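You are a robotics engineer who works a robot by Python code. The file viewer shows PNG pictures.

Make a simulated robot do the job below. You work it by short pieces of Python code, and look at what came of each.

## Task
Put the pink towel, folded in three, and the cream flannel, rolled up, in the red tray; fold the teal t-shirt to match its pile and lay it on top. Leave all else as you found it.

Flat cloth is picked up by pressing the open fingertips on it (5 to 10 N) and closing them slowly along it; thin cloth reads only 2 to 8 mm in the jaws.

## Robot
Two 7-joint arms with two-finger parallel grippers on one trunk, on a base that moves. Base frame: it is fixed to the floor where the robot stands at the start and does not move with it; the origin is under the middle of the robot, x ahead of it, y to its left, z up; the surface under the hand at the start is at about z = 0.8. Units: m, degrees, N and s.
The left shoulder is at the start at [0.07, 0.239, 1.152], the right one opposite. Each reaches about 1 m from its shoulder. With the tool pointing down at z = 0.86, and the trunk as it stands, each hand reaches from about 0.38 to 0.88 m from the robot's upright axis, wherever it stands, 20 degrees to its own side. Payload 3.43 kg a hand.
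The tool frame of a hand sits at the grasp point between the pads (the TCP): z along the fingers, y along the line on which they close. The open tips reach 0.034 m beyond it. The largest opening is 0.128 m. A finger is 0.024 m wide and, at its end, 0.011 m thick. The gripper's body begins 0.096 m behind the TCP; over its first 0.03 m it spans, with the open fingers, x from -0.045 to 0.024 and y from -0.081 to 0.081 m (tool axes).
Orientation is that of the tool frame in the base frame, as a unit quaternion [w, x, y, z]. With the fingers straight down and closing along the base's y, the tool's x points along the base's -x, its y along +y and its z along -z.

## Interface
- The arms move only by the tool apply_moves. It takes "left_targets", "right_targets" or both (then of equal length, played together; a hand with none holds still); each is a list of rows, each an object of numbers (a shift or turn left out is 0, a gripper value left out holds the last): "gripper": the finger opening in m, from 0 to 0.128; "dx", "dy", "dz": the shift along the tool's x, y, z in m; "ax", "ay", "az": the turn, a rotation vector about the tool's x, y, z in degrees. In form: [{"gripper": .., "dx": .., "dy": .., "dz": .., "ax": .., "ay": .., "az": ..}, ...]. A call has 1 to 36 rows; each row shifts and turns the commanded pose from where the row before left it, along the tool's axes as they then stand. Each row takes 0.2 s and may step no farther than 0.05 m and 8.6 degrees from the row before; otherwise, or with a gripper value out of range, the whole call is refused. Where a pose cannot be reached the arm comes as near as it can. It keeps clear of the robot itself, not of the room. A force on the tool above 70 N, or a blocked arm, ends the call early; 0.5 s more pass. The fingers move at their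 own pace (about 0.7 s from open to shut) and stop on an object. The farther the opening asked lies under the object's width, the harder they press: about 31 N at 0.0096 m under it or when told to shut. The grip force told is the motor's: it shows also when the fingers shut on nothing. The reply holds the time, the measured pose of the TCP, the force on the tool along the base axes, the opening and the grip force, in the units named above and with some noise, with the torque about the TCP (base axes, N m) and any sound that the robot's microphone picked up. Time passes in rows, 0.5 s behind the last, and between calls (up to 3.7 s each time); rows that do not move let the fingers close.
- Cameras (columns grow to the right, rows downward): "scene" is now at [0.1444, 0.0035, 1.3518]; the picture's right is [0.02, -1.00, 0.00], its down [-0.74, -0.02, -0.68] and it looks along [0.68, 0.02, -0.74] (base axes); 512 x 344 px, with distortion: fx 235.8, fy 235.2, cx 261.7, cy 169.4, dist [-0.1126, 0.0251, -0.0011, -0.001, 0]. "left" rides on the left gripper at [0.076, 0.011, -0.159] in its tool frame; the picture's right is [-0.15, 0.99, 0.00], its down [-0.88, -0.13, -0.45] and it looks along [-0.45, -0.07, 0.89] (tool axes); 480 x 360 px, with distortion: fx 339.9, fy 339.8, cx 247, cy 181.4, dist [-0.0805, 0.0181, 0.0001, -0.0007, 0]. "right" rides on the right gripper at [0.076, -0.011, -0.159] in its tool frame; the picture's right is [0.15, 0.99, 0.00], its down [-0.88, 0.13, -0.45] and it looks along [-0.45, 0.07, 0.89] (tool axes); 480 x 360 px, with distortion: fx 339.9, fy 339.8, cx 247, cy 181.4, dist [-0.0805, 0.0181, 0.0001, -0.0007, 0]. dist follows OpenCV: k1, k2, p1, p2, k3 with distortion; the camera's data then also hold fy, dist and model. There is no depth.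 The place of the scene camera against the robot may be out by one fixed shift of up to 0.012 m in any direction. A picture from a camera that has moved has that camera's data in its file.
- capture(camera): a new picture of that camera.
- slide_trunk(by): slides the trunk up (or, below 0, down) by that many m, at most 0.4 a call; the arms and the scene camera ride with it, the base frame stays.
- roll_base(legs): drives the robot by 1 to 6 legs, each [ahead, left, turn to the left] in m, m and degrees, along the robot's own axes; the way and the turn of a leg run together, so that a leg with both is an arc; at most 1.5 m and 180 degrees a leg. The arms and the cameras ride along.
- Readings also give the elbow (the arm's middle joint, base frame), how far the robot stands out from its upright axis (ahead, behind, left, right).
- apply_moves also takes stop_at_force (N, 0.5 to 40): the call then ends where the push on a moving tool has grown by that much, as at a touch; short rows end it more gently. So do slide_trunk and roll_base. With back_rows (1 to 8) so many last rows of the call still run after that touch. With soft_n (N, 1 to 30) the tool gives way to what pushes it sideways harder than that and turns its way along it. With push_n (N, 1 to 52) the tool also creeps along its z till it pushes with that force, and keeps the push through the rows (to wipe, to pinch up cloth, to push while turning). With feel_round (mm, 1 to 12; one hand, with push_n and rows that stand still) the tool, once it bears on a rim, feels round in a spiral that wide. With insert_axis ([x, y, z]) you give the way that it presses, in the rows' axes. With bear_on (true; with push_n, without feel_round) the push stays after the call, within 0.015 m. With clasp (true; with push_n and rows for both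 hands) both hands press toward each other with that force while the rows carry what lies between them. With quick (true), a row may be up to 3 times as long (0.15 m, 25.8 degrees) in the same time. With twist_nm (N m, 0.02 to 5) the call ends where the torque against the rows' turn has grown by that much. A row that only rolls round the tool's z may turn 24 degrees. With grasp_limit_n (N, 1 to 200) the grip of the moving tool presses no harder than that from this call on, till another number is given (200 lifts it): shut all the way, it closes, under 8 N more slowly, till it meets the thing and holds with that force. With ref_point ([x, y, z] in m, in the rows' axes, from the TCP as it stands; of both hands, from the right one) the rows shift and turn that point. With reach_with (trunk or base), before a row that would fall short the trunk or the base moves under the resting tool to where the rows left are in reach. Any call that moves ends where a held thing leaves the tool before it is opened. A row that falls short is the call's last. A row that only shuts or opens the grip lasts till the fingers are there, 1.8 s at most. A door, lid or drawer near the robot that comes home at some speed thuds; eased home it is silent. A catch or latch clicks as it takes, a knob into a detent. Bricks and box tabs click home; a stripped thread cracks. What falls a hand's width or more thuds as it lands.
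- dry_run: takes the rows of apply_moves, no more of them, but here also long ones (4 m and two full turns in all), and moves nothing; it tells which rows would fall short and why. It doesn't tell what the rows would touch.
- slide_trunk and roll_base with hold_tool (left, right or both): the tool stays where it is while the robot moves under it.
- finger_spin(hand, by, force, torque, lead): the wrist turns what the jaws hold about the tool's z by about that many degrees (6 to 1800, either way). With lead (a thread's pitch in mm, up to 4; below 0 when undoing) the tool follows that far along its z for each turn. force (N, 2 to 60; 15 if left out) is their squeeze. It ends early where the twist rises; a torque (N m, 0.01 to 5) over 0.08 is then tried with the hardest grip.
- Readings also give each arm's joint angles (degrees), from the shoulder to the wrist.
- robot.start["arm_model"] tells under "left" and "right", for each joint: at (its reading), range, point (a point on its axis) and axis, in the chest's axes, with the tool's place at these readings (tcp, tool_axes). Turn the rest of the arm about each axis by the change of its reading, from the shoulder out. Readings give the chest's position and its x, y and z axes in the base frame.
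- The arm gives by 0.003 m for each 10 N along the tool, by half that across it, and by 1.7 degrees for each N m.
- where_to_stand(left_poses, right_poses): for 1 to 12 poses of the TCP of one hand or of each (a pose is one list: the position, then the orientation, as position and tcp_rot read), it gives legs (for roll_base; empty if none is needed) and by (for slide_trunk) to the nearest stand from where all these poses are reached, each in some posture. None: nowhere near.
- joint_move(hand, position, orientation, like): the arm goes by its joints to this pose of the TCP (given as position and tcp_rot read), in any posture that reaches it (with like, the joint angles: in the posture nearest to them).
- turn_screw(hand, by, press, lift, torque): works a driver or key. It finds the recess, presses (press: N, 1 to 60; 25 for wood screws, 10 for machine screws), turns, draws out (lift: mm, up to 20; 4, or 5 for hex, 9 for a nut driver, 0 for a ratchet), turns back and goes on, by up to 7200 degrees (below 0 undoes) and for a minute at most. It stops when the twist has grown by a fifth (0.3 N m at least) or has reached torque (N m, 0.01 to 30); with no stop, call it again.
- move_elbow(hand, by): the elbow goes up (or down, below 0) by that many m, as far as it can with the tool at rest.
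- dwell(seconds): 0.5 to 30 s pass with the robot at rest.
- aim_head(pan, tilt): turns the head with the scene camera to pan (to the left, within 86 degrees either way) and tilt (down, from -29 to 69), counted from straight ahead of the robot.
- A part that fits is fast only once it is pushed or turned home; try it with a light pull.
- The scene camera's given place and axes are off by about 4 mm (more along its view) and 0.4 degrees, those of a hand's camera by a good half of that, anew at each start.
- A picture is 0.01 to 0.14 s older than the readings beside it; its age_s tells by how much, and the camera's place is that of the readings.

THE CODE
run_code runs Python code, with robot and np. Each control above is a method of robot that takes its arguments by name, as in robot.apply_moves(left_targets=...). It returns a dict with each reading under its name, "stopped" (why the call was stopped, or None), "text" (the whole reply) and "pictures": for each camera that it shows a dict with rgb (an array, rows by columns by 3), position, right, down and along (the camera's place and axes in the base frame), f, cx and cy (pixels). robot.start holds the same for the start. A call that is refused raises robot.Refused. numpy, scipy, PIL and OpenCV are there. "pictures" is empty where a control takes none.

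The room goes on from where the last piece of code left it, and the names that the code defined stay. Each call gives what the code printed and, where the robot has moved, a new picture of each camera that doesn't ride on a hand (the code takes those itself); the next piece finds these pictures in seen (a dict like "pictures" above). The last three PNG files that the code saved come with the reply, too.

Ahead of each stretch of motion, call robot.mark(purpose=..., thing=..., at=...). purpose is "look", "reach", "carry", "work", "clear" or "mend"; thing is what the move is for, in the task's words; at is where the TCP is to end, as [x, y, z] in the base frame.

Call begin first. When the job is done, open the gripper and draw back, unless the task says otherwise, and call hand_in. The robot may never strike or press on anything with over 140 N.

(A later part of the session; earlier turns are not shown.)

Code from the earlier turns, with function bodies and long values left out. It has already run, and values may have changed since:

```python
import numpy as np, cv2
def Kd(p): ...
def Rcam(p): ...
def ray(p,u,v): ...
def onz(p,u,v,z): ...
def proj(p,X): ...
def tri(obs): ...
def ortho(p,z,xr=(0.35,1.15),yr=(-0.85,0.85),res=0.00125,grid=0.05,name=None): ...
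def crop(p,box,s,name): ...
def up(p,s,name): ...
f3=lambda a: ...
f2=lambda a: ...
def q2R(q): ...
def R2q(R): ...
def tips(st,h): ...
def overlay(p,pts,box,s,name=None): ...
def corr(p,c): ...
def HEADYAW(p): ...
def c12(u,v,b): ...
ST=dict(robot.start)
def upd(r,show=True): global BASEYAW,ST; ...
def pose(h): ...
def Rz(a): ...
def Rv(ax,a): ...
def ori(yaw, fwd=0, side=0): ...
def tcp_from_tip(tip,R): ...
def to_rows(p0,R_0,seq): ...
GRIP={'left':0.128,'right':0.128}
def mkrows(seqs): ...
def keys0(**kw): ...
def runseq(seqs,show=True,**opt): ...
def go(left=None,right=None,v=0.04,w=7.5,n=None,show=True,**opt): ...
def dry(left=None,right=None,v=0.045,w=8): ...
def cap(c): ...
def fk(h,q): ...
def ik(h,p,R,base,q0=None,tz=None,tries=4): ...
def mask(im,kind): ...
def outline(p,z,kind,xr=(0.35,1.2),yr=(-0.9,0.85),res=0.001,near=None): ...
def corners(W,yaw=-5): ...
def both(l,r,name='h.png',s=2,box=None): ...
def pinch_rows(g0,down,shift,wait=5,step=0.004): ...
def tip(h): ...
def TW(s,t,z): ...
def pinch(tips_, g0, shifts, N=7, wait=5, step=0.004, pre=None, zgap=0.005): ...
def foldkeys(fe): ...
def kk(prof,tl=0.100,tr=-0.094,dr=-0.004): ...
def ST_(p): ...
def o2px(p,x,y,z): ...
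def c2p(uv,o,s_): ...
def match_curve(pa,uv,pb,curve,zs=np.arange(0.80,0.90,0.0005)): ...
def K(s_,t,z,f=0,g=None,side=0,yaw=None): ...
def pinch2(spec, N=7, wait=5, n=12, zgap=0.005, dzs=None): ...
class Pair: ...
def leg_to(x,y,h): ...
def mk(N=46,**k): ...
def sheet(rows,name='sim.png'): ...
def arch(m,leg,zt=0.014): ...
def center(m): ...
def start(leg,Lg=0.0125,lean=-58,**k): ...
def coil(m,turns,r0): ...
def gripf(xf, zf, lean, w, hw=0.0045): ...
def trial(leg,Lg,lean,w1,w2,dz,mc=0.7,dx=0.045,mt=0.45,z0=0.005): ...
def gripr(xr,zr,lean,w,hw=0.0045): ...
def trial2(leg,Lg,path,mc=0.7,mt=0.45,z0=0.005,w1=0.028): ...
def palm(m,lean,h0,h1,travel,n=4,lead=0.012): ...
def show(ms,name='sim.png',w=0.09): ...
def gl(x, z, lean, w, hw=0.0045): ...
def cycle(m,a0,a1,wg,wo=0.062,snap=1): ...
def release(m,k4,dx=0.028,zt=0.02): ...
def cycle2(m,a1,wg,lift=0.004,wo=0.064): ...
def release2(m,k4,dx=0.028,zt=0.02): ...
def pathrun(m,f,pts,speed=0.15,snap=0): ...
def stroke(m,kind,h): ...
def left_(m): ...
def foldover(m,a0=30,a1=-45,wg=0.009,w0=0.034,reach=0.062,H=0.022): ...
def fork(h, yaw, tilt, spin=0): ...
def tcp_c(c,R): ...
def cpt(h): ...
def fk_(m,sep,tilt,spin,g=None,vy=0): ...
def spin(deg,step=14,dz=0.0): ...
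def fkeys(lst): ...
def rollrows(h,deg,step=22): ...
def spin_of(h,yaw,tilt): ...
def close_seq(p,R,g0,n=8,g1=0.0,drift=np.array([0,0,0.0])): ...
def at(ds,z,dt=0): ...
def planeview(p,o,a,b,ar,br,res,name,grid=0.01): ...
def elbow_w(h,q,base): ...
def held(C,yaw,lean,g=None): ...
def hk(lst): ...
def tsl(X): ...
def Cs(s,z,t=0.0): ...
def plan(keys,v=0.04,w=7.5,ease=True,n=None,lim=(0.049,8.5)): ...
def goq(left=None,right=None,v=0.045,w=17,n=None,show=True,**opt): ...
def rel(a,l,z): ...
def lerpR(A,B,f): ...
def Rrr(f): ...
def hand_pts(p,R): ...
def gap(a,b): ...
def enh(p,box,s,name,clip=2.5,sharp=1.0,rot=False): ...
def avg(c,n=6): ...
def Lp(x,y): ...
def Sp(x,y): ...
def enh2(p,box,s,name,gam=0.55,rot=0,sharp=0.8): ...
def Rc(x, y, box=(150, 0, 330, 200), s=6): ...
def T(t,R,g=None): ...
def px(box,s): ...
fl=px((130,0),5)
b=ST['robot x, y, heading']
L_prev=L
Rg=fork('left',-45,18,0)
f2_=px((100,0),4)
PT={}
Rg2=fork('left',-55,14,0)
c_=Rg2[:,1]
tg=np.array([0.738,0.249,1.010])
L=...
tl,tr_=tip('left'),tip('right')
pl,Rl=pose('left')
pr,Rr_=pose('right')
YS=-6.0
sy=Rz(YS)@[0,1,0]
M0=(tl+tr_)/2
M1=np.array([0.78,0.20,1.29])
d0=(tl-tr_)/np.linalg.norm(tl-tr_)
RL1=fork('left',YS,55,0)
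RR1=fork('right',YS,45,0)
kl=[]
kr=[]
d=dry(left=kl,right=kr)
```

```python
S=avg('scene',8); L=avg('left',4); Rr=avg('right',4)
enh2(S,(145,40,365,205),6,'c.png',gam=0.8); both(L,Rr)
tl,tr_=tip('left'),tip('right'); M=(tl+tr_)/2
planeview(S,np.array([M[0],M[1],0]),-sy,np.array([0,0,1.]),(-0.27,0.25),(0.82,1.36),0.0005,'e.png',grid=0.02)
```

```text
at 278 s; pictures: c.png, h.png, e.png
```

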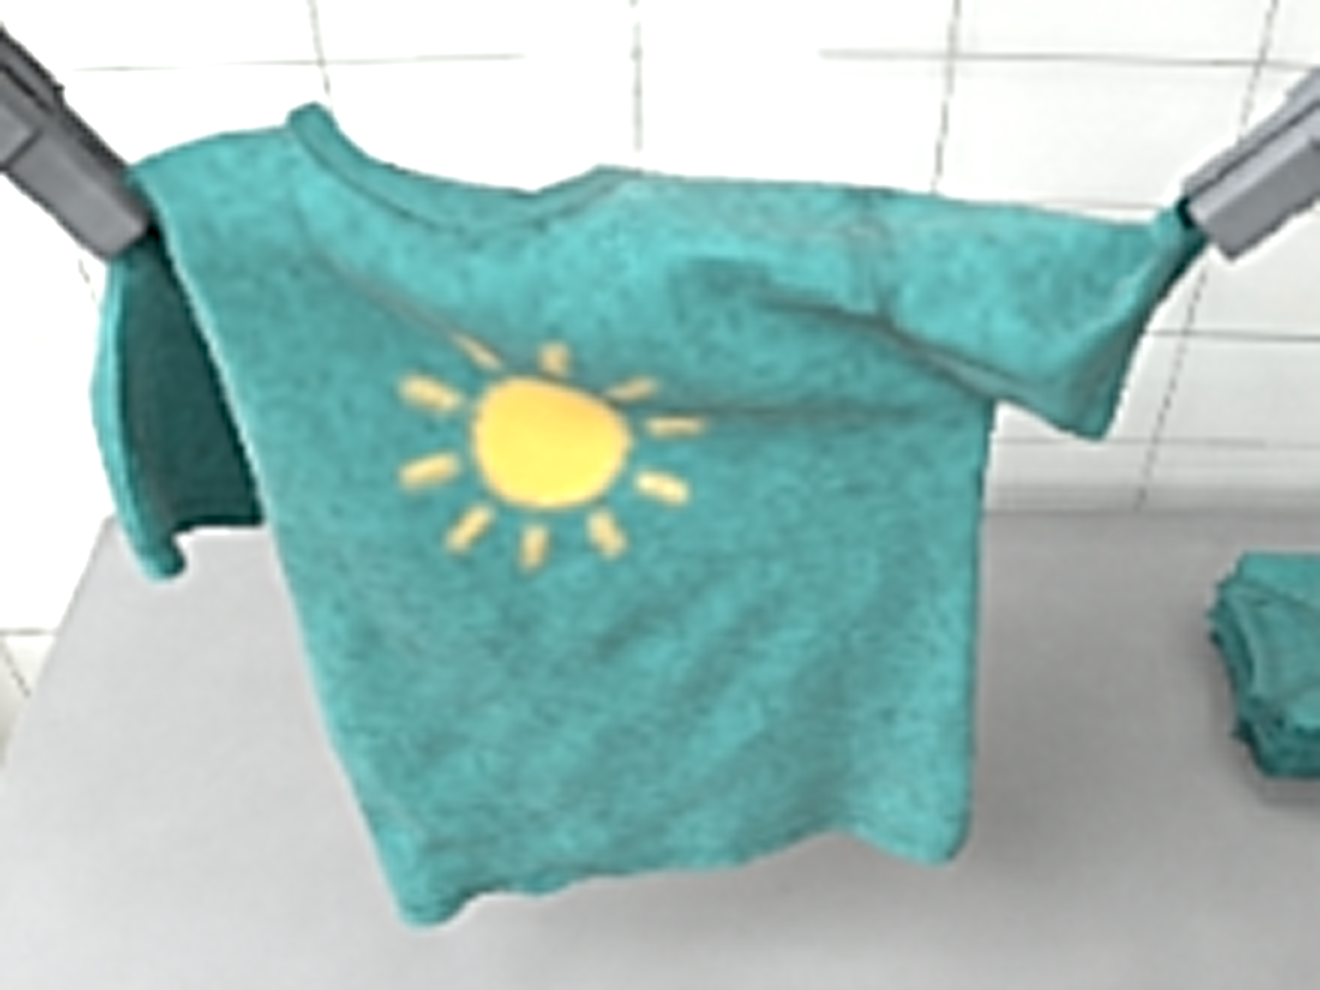

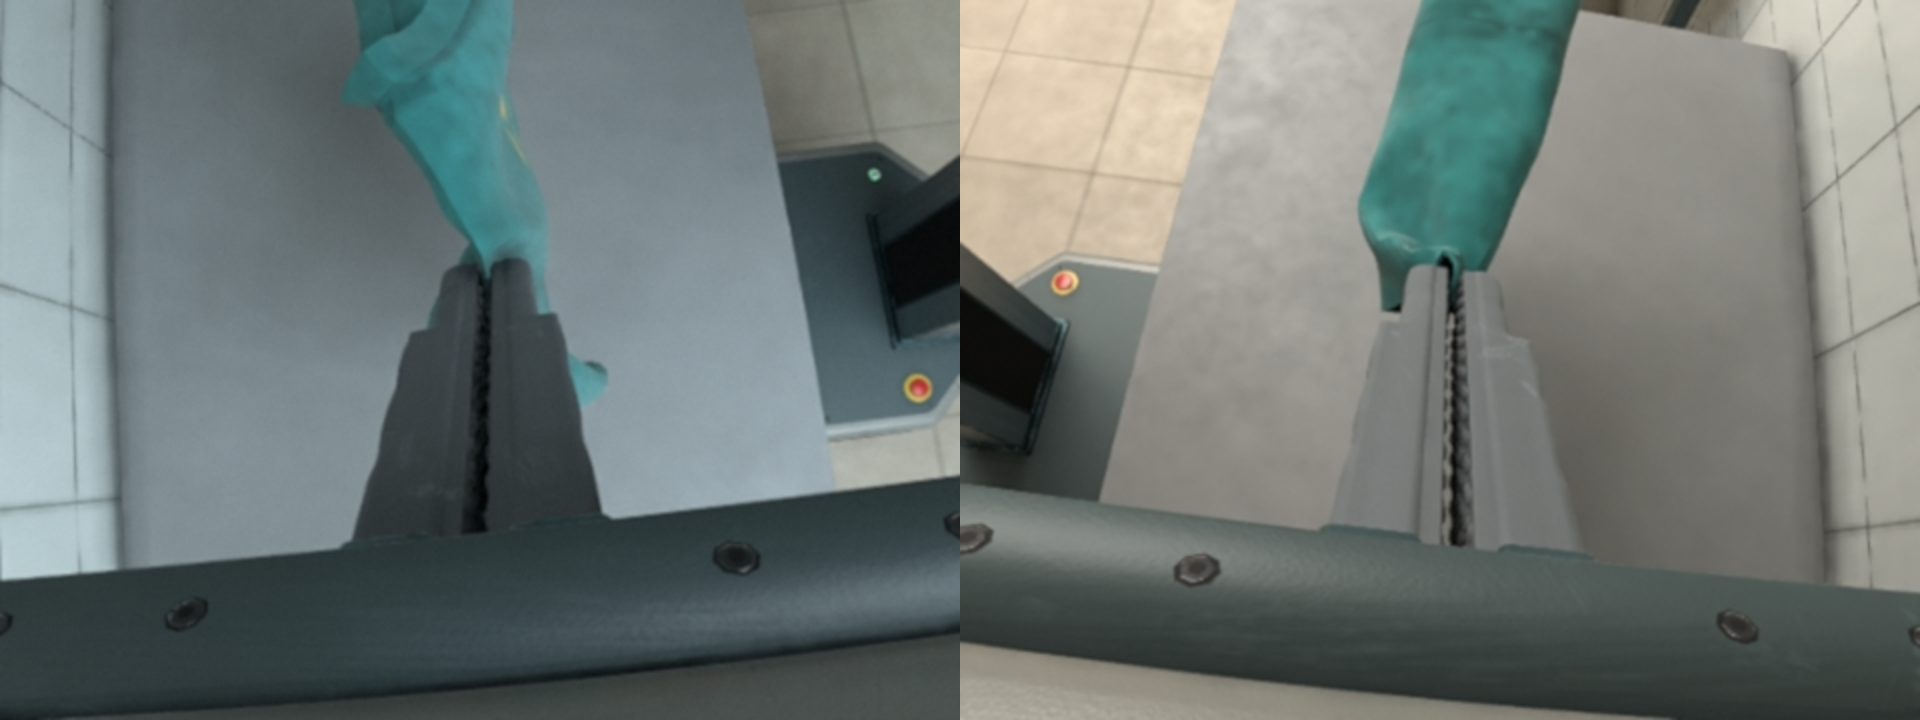

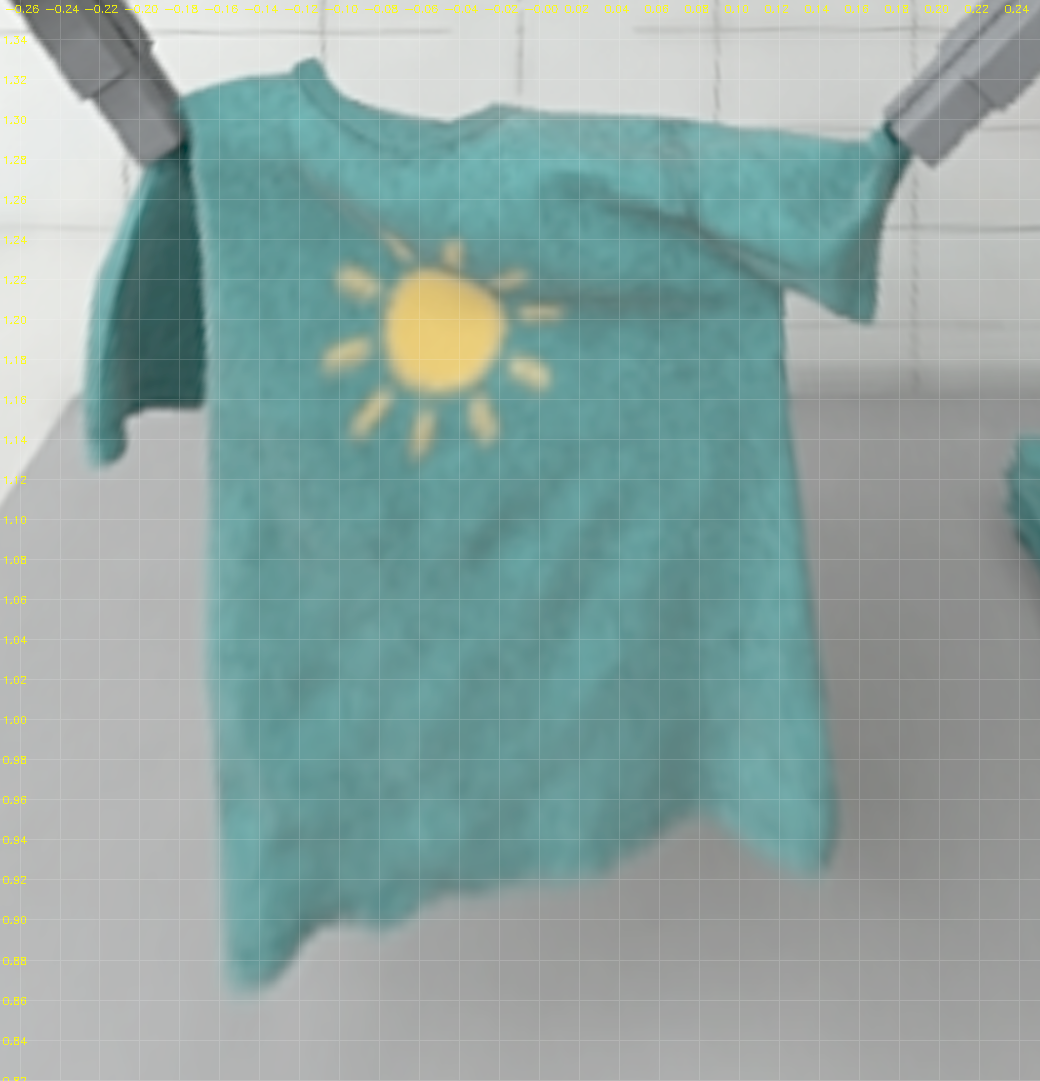

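```python
def pairT(x,z,yaw,lean,tl_,tr2,w_,y=None,g=None):
    a=Rz(yaw)@[1,0,0]; bb=Rz(yaw)@[0,1,0]
    M=np.array([x,0.185-(x-0.78)*0.03 if y is None else y,z])
    RL=Rv(bb,-lean)@fork('left',yaw,tl_,0); RR_=Rv(bb,-lean)@fork('right',yaw,tr2,0)
    return T(M+bb*w_/2,RL,g),T(M-bb*w_/2,RR_,g)
W_=0.376
path=[(0.90,1.275,-3,15,63,45,0.372),(1.005,1.235,0,32,72,45,W_),(1.005,1.205,0,34,75,45,W_),(0.95,1.165,0,34,78,45,W_),(0.87,1.10,0,36,80,45,W_),(0.75,0.975,0,40,82,45,W_),(0.655,0.875,0,42,82,45,W_),(0.61,0.835,0,42,82,45,W_)]
ks=[pairT(*p_) for p_ in path]; kl=[k[0] for k in ks]; kr=[k[1] for k in ks]
d=dry(left=kl,right=kr)
for h,kk in (('left',kl),('right',kr)):
    q=ST[h+'_joint angles']
    for k in kk:
        e,q=ik(h,k[0],k[1],b,q,tries=1); print(h,e,q,np.round(elbow_w(h,q,b)[3],2), 'body z',round(min((k[0]+k[1]@np.array([x_,y_,-0.096]))[2] for x_ in(-0.045,0.024) for y_ in(-0.07,0.07)),3))
```

```text
20 rows: left hand would fall short: row 17, 18, 19, 20 (row 17: joint 4, 5 at its end (1 is at the shoulder); short by 0.034 m and 1.0 degrees; another posture of the arm reaches the last pose; with reach_with the robot looks for a place from which the rows are in reach)
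left 0.0 [ 120.   44. -109.   90.  -59.   64.  -49.] [0.6  0.73 1.48] body z 1.349
left 0.0 [ 118.   39. -115.   90.  -83.   50.  -38.] [0.63 0.69 1.48] body z 1.291
left 0.0 [ 117.   38. -118.   93.  -91.   48.  -30.] [0.63 0.69 1.47] body z 1.26
left 0.0 [ 118.   41. -120.  106. -104.   51.  -14.] [0.62 0.71 1.47] body z 1.224
left 0.0 [ 112.   44. -120.  124. -124.   59.    6.] [0.62 0.73 1.43] body z 1.156
left 2.7 [  91.   42. -123.  141. -156.   79.   28.] [0.65 0.71 1.32] body z 1.024
left 30.5 [  86.   19. -144.  141. -161.   94.   58.] [0.71 0.56 1.27] body z 0.919
left 38.9 [  77.   15. -144.  141. -161.  103.   62.] [0.7  0.53 1.21] body z 0.879
right 0.0 [ 75.  35. -36.  78. -82.  95. -58.] [ 0.56 -0.26  1.26] body z 1.315
right 0.0 [ 75.  28. -37.  59. -88.  84. -87.] [ 0.59 -0.22  1.25] body z 1.249
right 0.0 [ 72.  29. -36.  62. -89.  80. -89.] [ 0.58 -0.22  1.23] body z 1.216
right 0.0 [ 62.  35. -35.  78. -89.  77. -82.] [ 0.54 -0.26  1.18] body z 1.176
right 0.0 [ 47.  43. -32.  97. -90.  69. -79.] [ 0.46 -0.3   1.12] body z 1.107
right 0.0 [ 20.  52. -28. 114. -93.  51. -86.] [ 0.32 -0.33  1.08] body z 0.976
right 0.0 [ -1.  56. -27. 117. -94.  36. -99.] [ 0.22 -0.34  1.07] body z 0.873
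right 0.0 [  -9.   56.  -26.  117.  -92.   31. -107.] [ 0.18 -0.34  1.07] body z 0.833
at 278 s; pictures: scene
```

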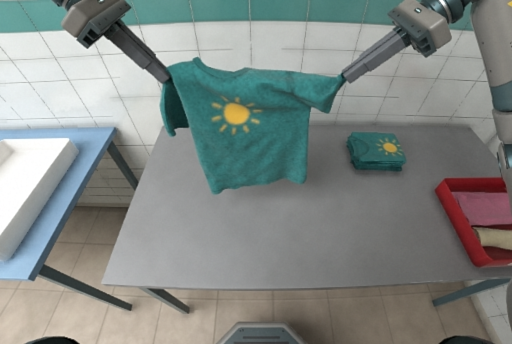

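```python
path=[(0.90,1.275,-3,12,62,45,0.372),(1.005,1.235,0,26,70,46,W_),(1.005,1.205,0,28,73,47,W_),(0.955,1.165,0,28,76,48,W_),(0.875,1.10,0,26,78,50,W_),(0.755,0.975,0,22,78,52,W_),(0.66,0.875,0,19,78,53,W_),(0.615,0.835,0,18,78,54,W_)]
ks=[pairT(*p_) for p_ in path]; kl=[k[0] for k in ks]; kr=[k[1] for k in ks]
e_=pairT(0.60,0.812,0,18,78,54,W_)
d=dry(left=kl+[e_[0]],right=kr+[e_[1]])
if 'every row' in d['text']:
    robot.mark(purpose='work',thing='teal t-shirt',at=[float(v) for v in e_[0][0]])
    r=go(left=kl,right=kr,v=0.036,w=6)
    S=avg('scene',4); L=avg('left',2); Rr=avg('right',2); both(L,Rr)
    ortho(S,0.806,(0.48,1.1),(-0.1,0.55),0.0006,0.05,name='o.png');
```

```text
22 rows: every row is in reach
t 284.4 stopped: None
  left [0.6038, 0.385, 0.8675] F [-0.1, 0.4, 1.1] w 0.0022 g 31.1 q [70.3, 46.2, -120.3, 138.8, -156.6, 69.4, 24.3]
  right [0.6091, -0.0165, 0.8603] F [2.9, 2.2, 1.9] w 0.0022 g 31.1 q [9.1, 56.2, -36.0, 119.0, -107.4, 53.7, -67.2]
  extra {"left joints allow a turn about the tool's z of": [220.0, -230.0], "right joints allow a turn about the tool's z of": [270.0, -110.0]}
at 284 s; pictures: scene, h.png, o.png
```

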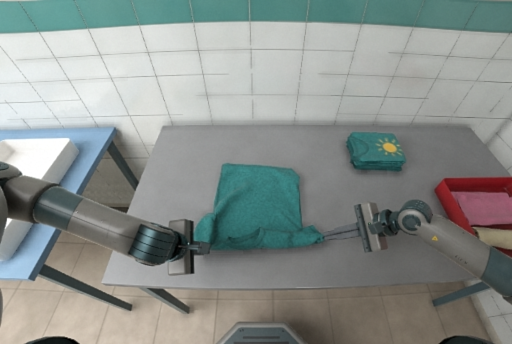

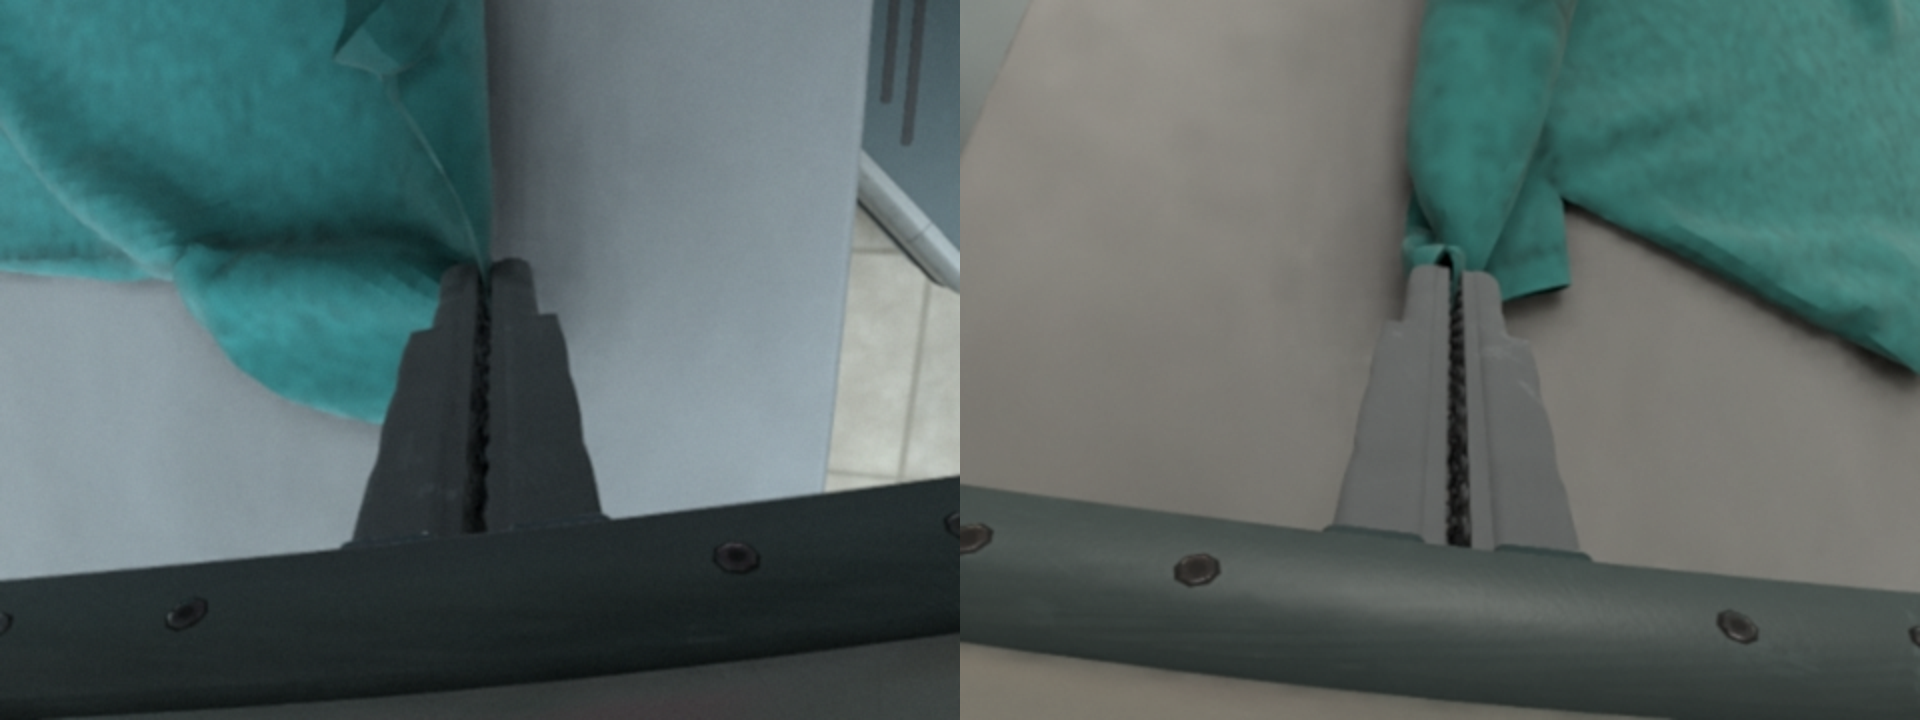

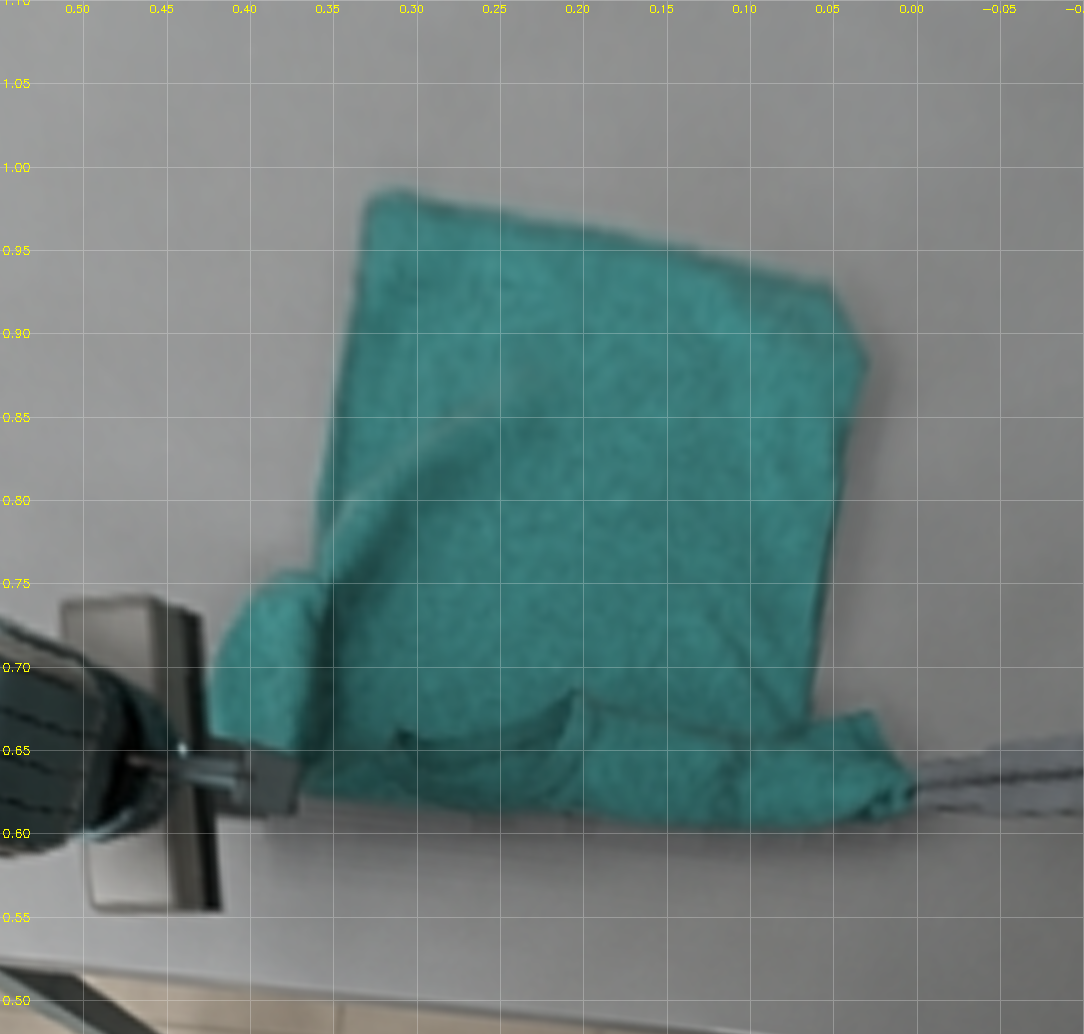

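```python
S=avg('scene',10); L=avg('left',6); Rr=avg('right',6)
uv=proj(S,[0.661,0.311,0.806])[0]; print(tri([(S,*uv),(L,167,31)]))
enh2(S,(185,150,340,260),8,'c.png',gam=0.9)
enh2(Rr,(200,0,480,220),4,'d.png',gam=0.8); enh2(L,(0,0,300,240),4,'e.png',gam=0.8)
print(tip('left'),tip('right'))
```

```text
(array([0.63685034, 0.30606782, 0.86277293]), [array([-0.3, -0.5]), array([ 3. , -1.7])])
[0.61406264 0.37782445 0.83589004] [0.61756595 0.00370222 0.83429619]
at 284 s; pictures: c.png, d.png, e.png
```

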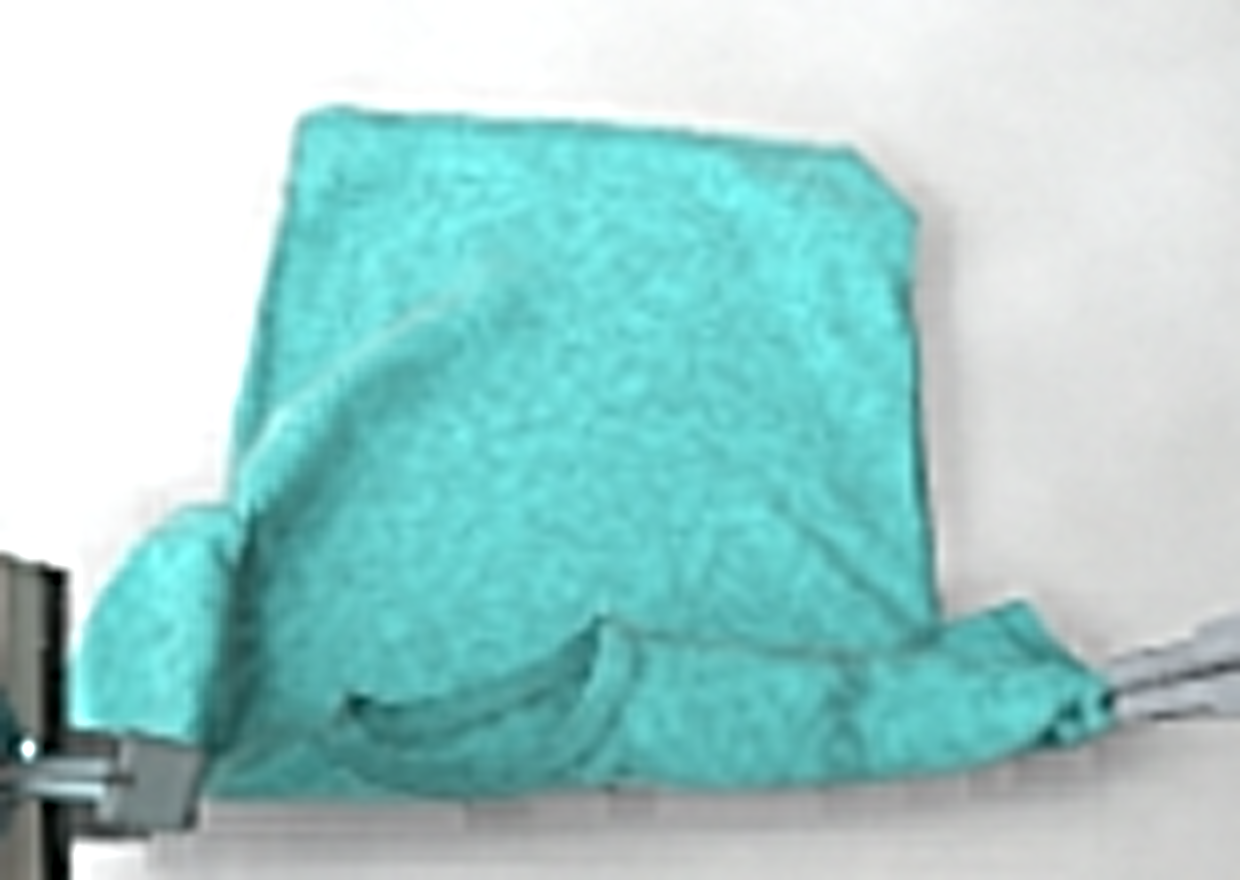

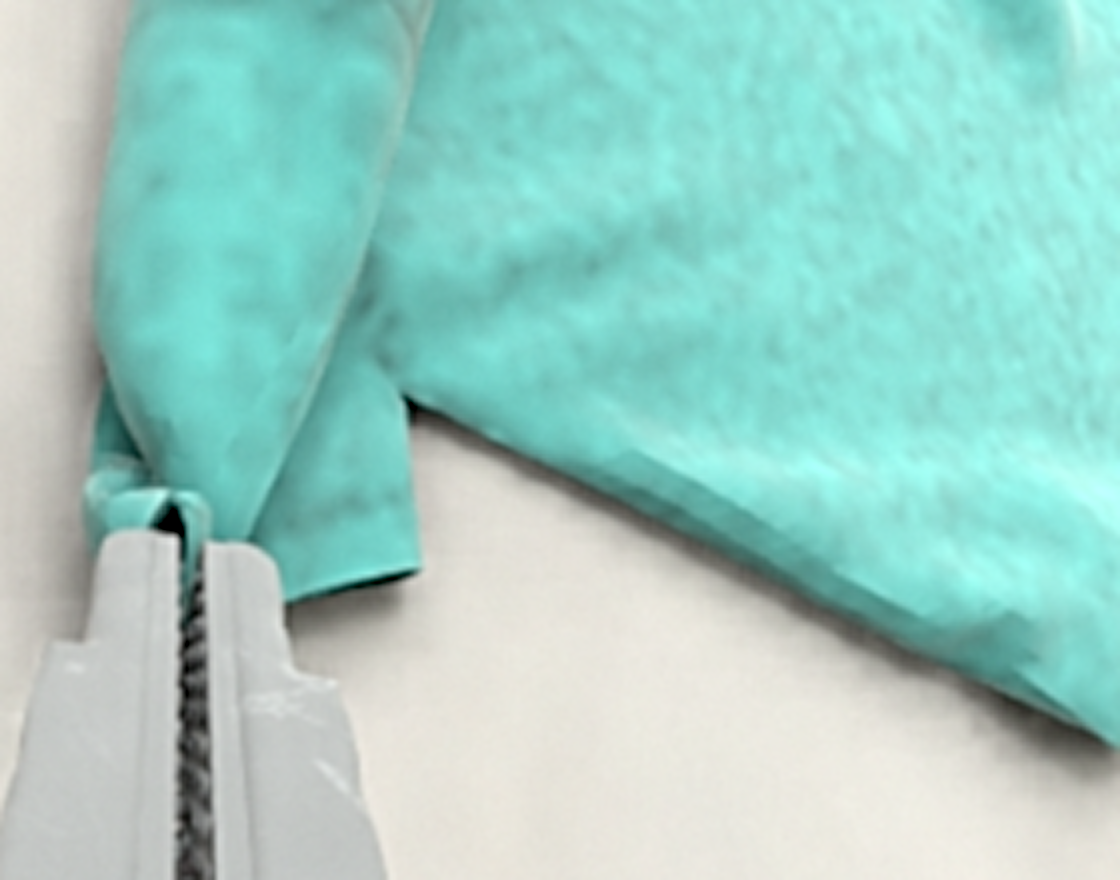

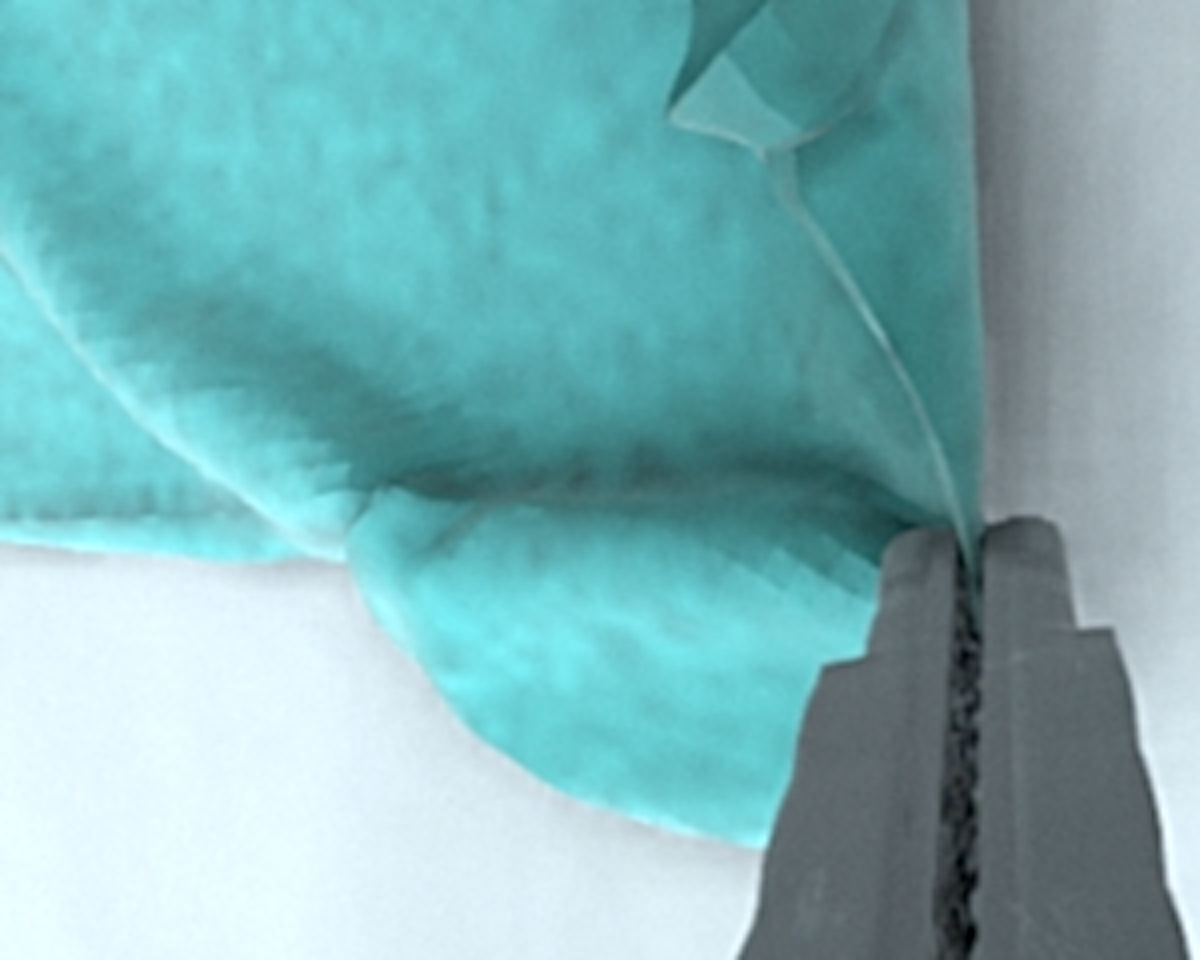

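```python
print(tri([(S,*px((185,150),8)(850,655)),(Rr,*px((200,0),4)(415,35))]))
bb=np.array([0,1.,0])
RLa=Rv(bb,-26)@fork('left',0,72,0); RRa=Rv(bb,-34)@fork('right',0,58,0)
pl,Rl=pose('left'); pr,Rr_=pose('right')
kl=[T([0.607,0.376,0.83],lerpR(Rl,RLa,0.6)),T([0.602,0.375,0.817],RLa)]
kr=[T([0.588,0.008,0.838],lerpR(Rr_,RRa,0.6)),T([0.562,0.004,0.817],RRa)]
d=dry(left=kl,right=kr)
if 'every row' in d['text']:
    r=go(left=kl,right=kr,v=0.015,w=5)
    S=avg('scene',4); L=avg('left',2); Rr=avg('right',2); both(L,Rr)
    enh2(S,(185,150,340,280),8,'c.png',gam=0.9)
```

```text
(array([0.64261105, 0.11116055, 0.83953044]), [array([-0. , -0.1]), array([-0.5, -0.1])])
3 rows: every row is in reach
t 286.9 stopped: None
  left [0.5883, 0.3864, 0.8458] F [-0.3, 0.6, 1.3] w 0.0022 g 31.0 q [-7.1, 36.4, -32.8, 138.5, -163.5, 79.2, -38.0]
  right [0.5462, -0.0137, 0.8405] F [2.0, 2.8, 1.8] w 0.0022 g 30.9 q [-12.4, 58.6, -30.6, 128.2, -134.7, 35.5, -62.0]
  extra {"left joints allow a turn about the tool's z of": [140.0, -250.0], "right joints allow a turn about the tool's z of": [290.0, -150.0]}
at 287 s; pictures: scene, h.png, c.png
```

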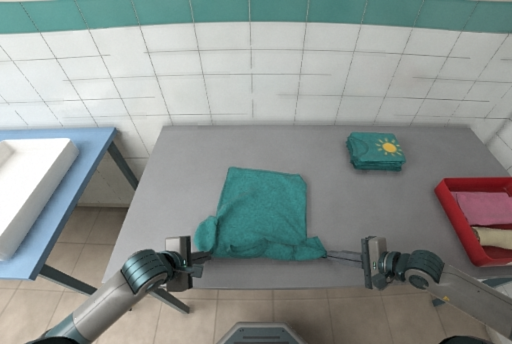

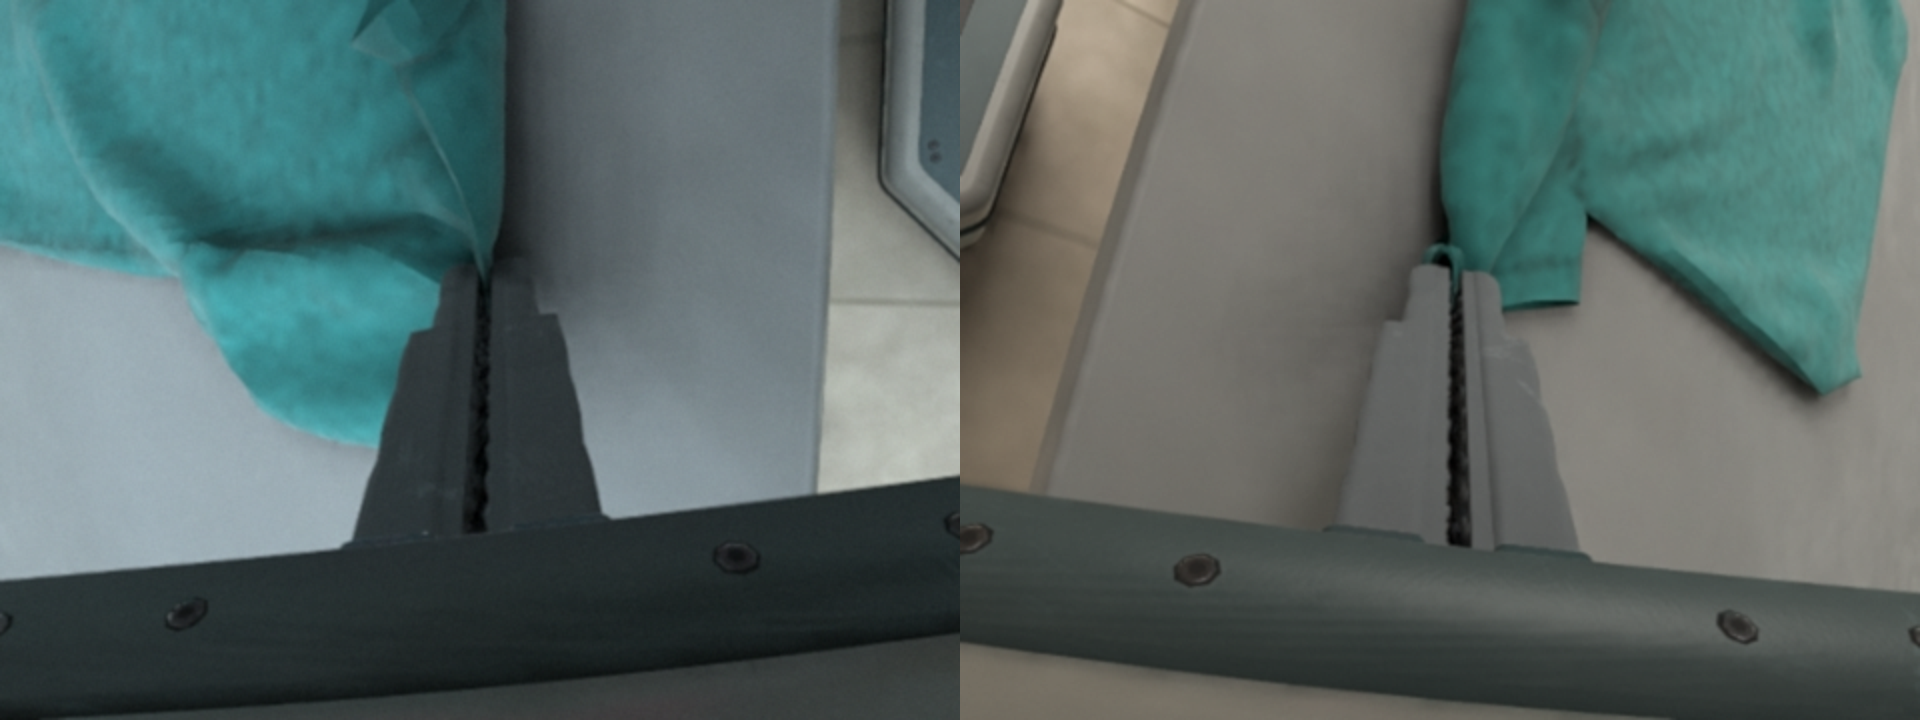

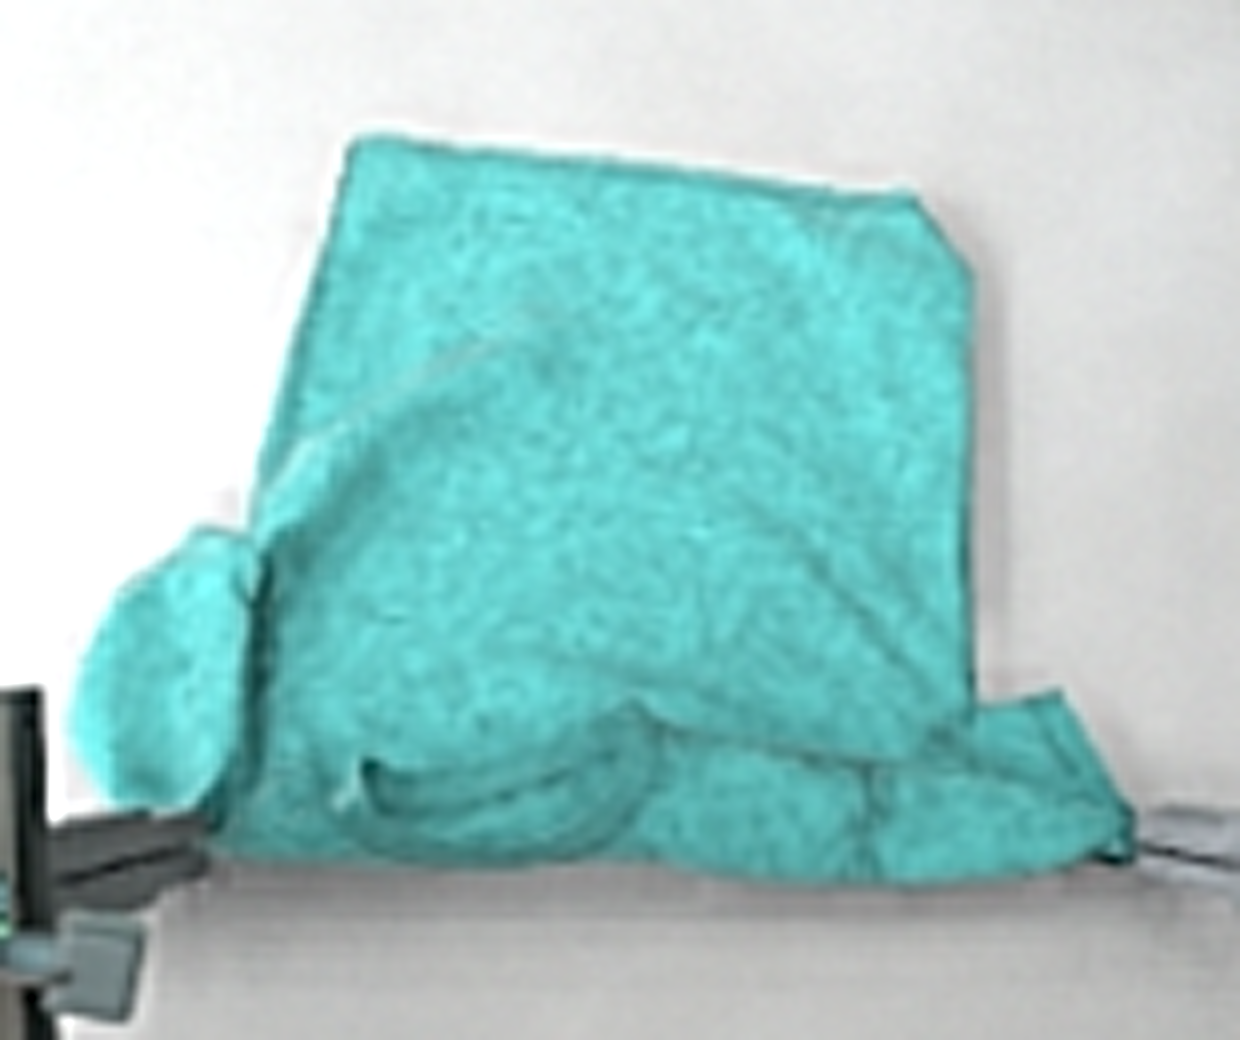

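```python
S=avg('scene',8); L=avg('left',4); Rr=avg('right',4)
fs=px((185,150),8)
print('armhole R',tri([(S,*fs(878,768)),(Rr,(1598-960)/2,15/2)]))
print('collar L',tri([(S,*fs(362,762)),(L,353/2,44/2)]))
ortho(S,0.806,(0.45,1.05),(-0.1,0.55),0.0006,0.05,name='o.png');
print({k:ST[k] for k in ST if 'elbow' in k}, ST['chest position'])
b=ST['robot x, y, heading']
for tz in (1.18,1.25,1.32):
    for lat in (0.0,-0.15):
        ok=[]
        for r_ in np.arange(0.28,0.92,0.04):
            R=ori(b[2]); e,q=ik('right',tcp_from_tip(rel(r_,lat,0.805),R),R,b,[60,40,-70,110,-110,80,-100],tz,tries=1); ok.append((round(r_,2),e<1))
        print(tz,lat,[float(o[0]) for o in ok if o[1]])
```

```text
armhole R (array([0.59525243, 0.10845943, 0.8336954 ]), [array([-0.1,  0.3]), array([1.3, 1.1])])
collar L (array([0.61369154, 0.30281832, 0.85078366]), [array([-0.1, -0.2]), array([ 0.9, -0.8])])
{'left_elbow': [0.298, 0.727, 0.97], 'right_elbow': [0.175, -0.342, 1.088]} [0.1954, 0.2551, 1.3252]
1.18 0.0 [0.28, 0.32, 0.36, 0.4, 0.44, 0.48, 0.52, 0.56, 0.6, 0.64, 0.68, 0.72, 0.76]
1.18 -0.15 [0.4, 0.44, 0.48, 0.52, 0.56, 0.6, 0.64, 0.68, 0.72, 0.76, 0.8]
1.25 0.0 [0.28, 0.32, 0.36, 0.4, 0.44, 0.48, 0.52, 0.56, 0.6, 0.64, 0.68, 0.72, 0.76]
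1.25 -0.15 [0.36, 0.4, 0.44, 0.48, 0.52, 0.56, 0.6, 0.64, 0.68, 0.72, 0.76, 0.8]
1.32 0.0 [0.28, 0.32, 0.36, 0.4, 0.44, 0.48, 0.52, 0.56, 0.6, 0.64, 0.68, 0.72, 0.76]
1.32 -0.15 [0.28, 0.32, 0.36, 0.4, 0.44, 0.48, 0.52, 0.56, 0.6, 0.64, 0.68, 0.72, 0.76]
at 287 s; pictures: o.png
```

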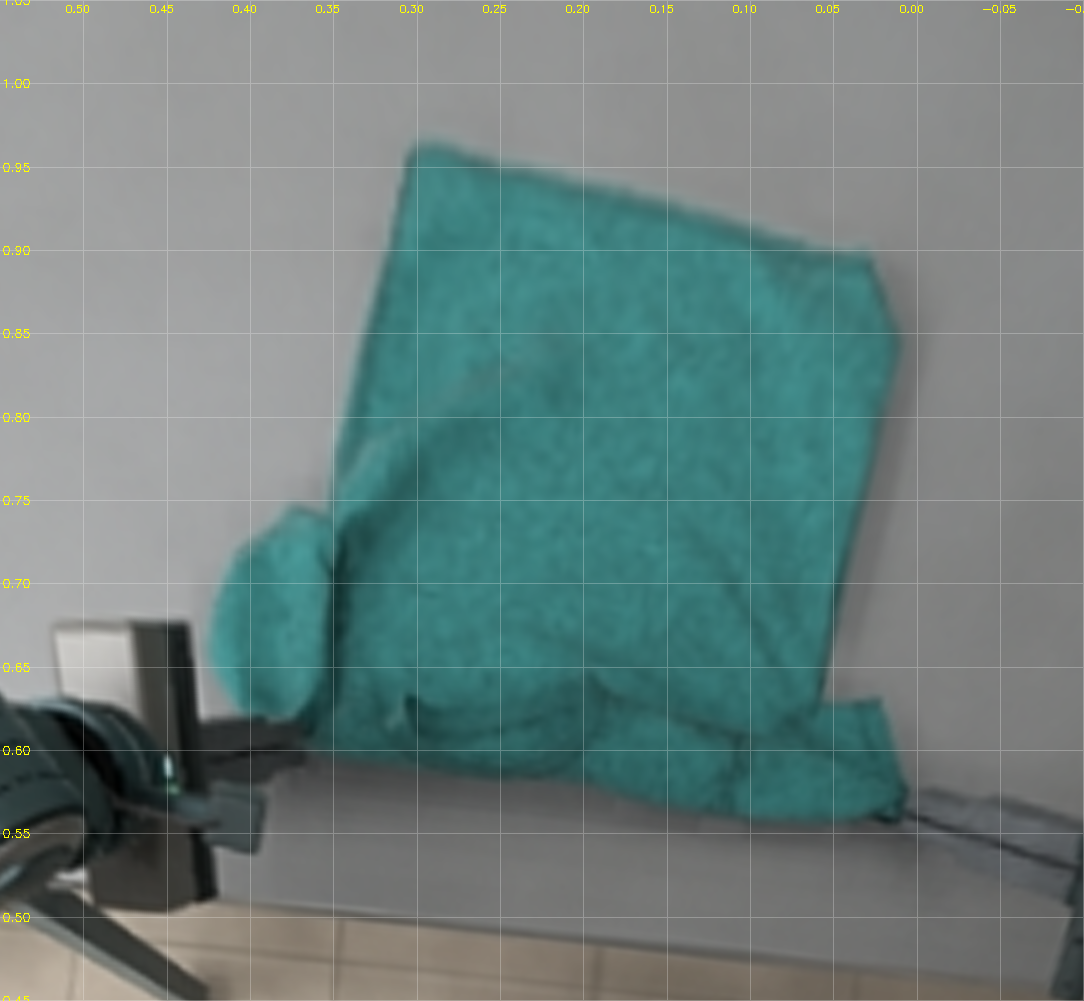

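```python
pr,Rr_=pose('right'); t0=tip('right')
Rs=ori(-19,-8); us=Rz(-19)@np.array([1.,0,0]); c0=np.array([0.610,0.147,0])
def sw(s,z): return c0+s*us+[0,0,z]
seq=[(pr+[0,-0.0012,0],Rr_,0.016),(pr+[0,-0.004,0.002],Rr_,0.026),(pr+[-0.002,-0.014,0.010],Rr_,None)]
keys={'right':[seq[-1][:2]+(0.026,),T(t0+[0.01,-0.012,0.05],lerpR(Rr_,Rs,0.2),0.035),T([0.615,0.07,0.89],lerpR(Rr_,Rs,0.7),0.06),T(sw(0.03,0.86),Rs,0.07),T(sw(0.028,0.818),Rs,0.07)]}
GRIP_=GRIP['right']; GRIP['right']=0.026
sq=plan(keys,0.035,13,lim=(0.14,25)); GRIP['right']=GRIP_
sq['right']=seq+sq['right']
print(len(sq['right']),min(gap(pose('left'),b_) for b_ in sq['right']))
d=robot.dry_run(**mkrows(sq)); print(d['text'])
if 'every row' in d['text']:
    robot.mark(purpose='work',thing='teal t-shirt',at=[float(v) for v in tcp_from_tip(sw(0.028,0.818),Rs)])
    r=runseq(sq,quick=True)
    L=avg('left',2); Rr=avg('right',2); both(L,Rr)
```

```text
13 0.16258074237334408
every row is in reach
t 290.9 stopped: None
  left [0.5881, 0.3865, 0.8458] F [-0.3, 1.6, 1.0] w 0.0022 g 31.3 q [-7.4, 36.4, -33.0, 138.8, -164.2, 79.0, -37.9]
  right [0.6411, 0.1367, 0.8516] F [0.5, -0.5, 0.3] w 0.0698 g 0.0 q [50.3, 26.1, -76.8, 108.2, -117.4, 95.0, -90.0]
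  extra {"right joints allow a turn about the tool's z of": [270.0, -90.0]}
at 291 s; pictures: scene, h.png
```

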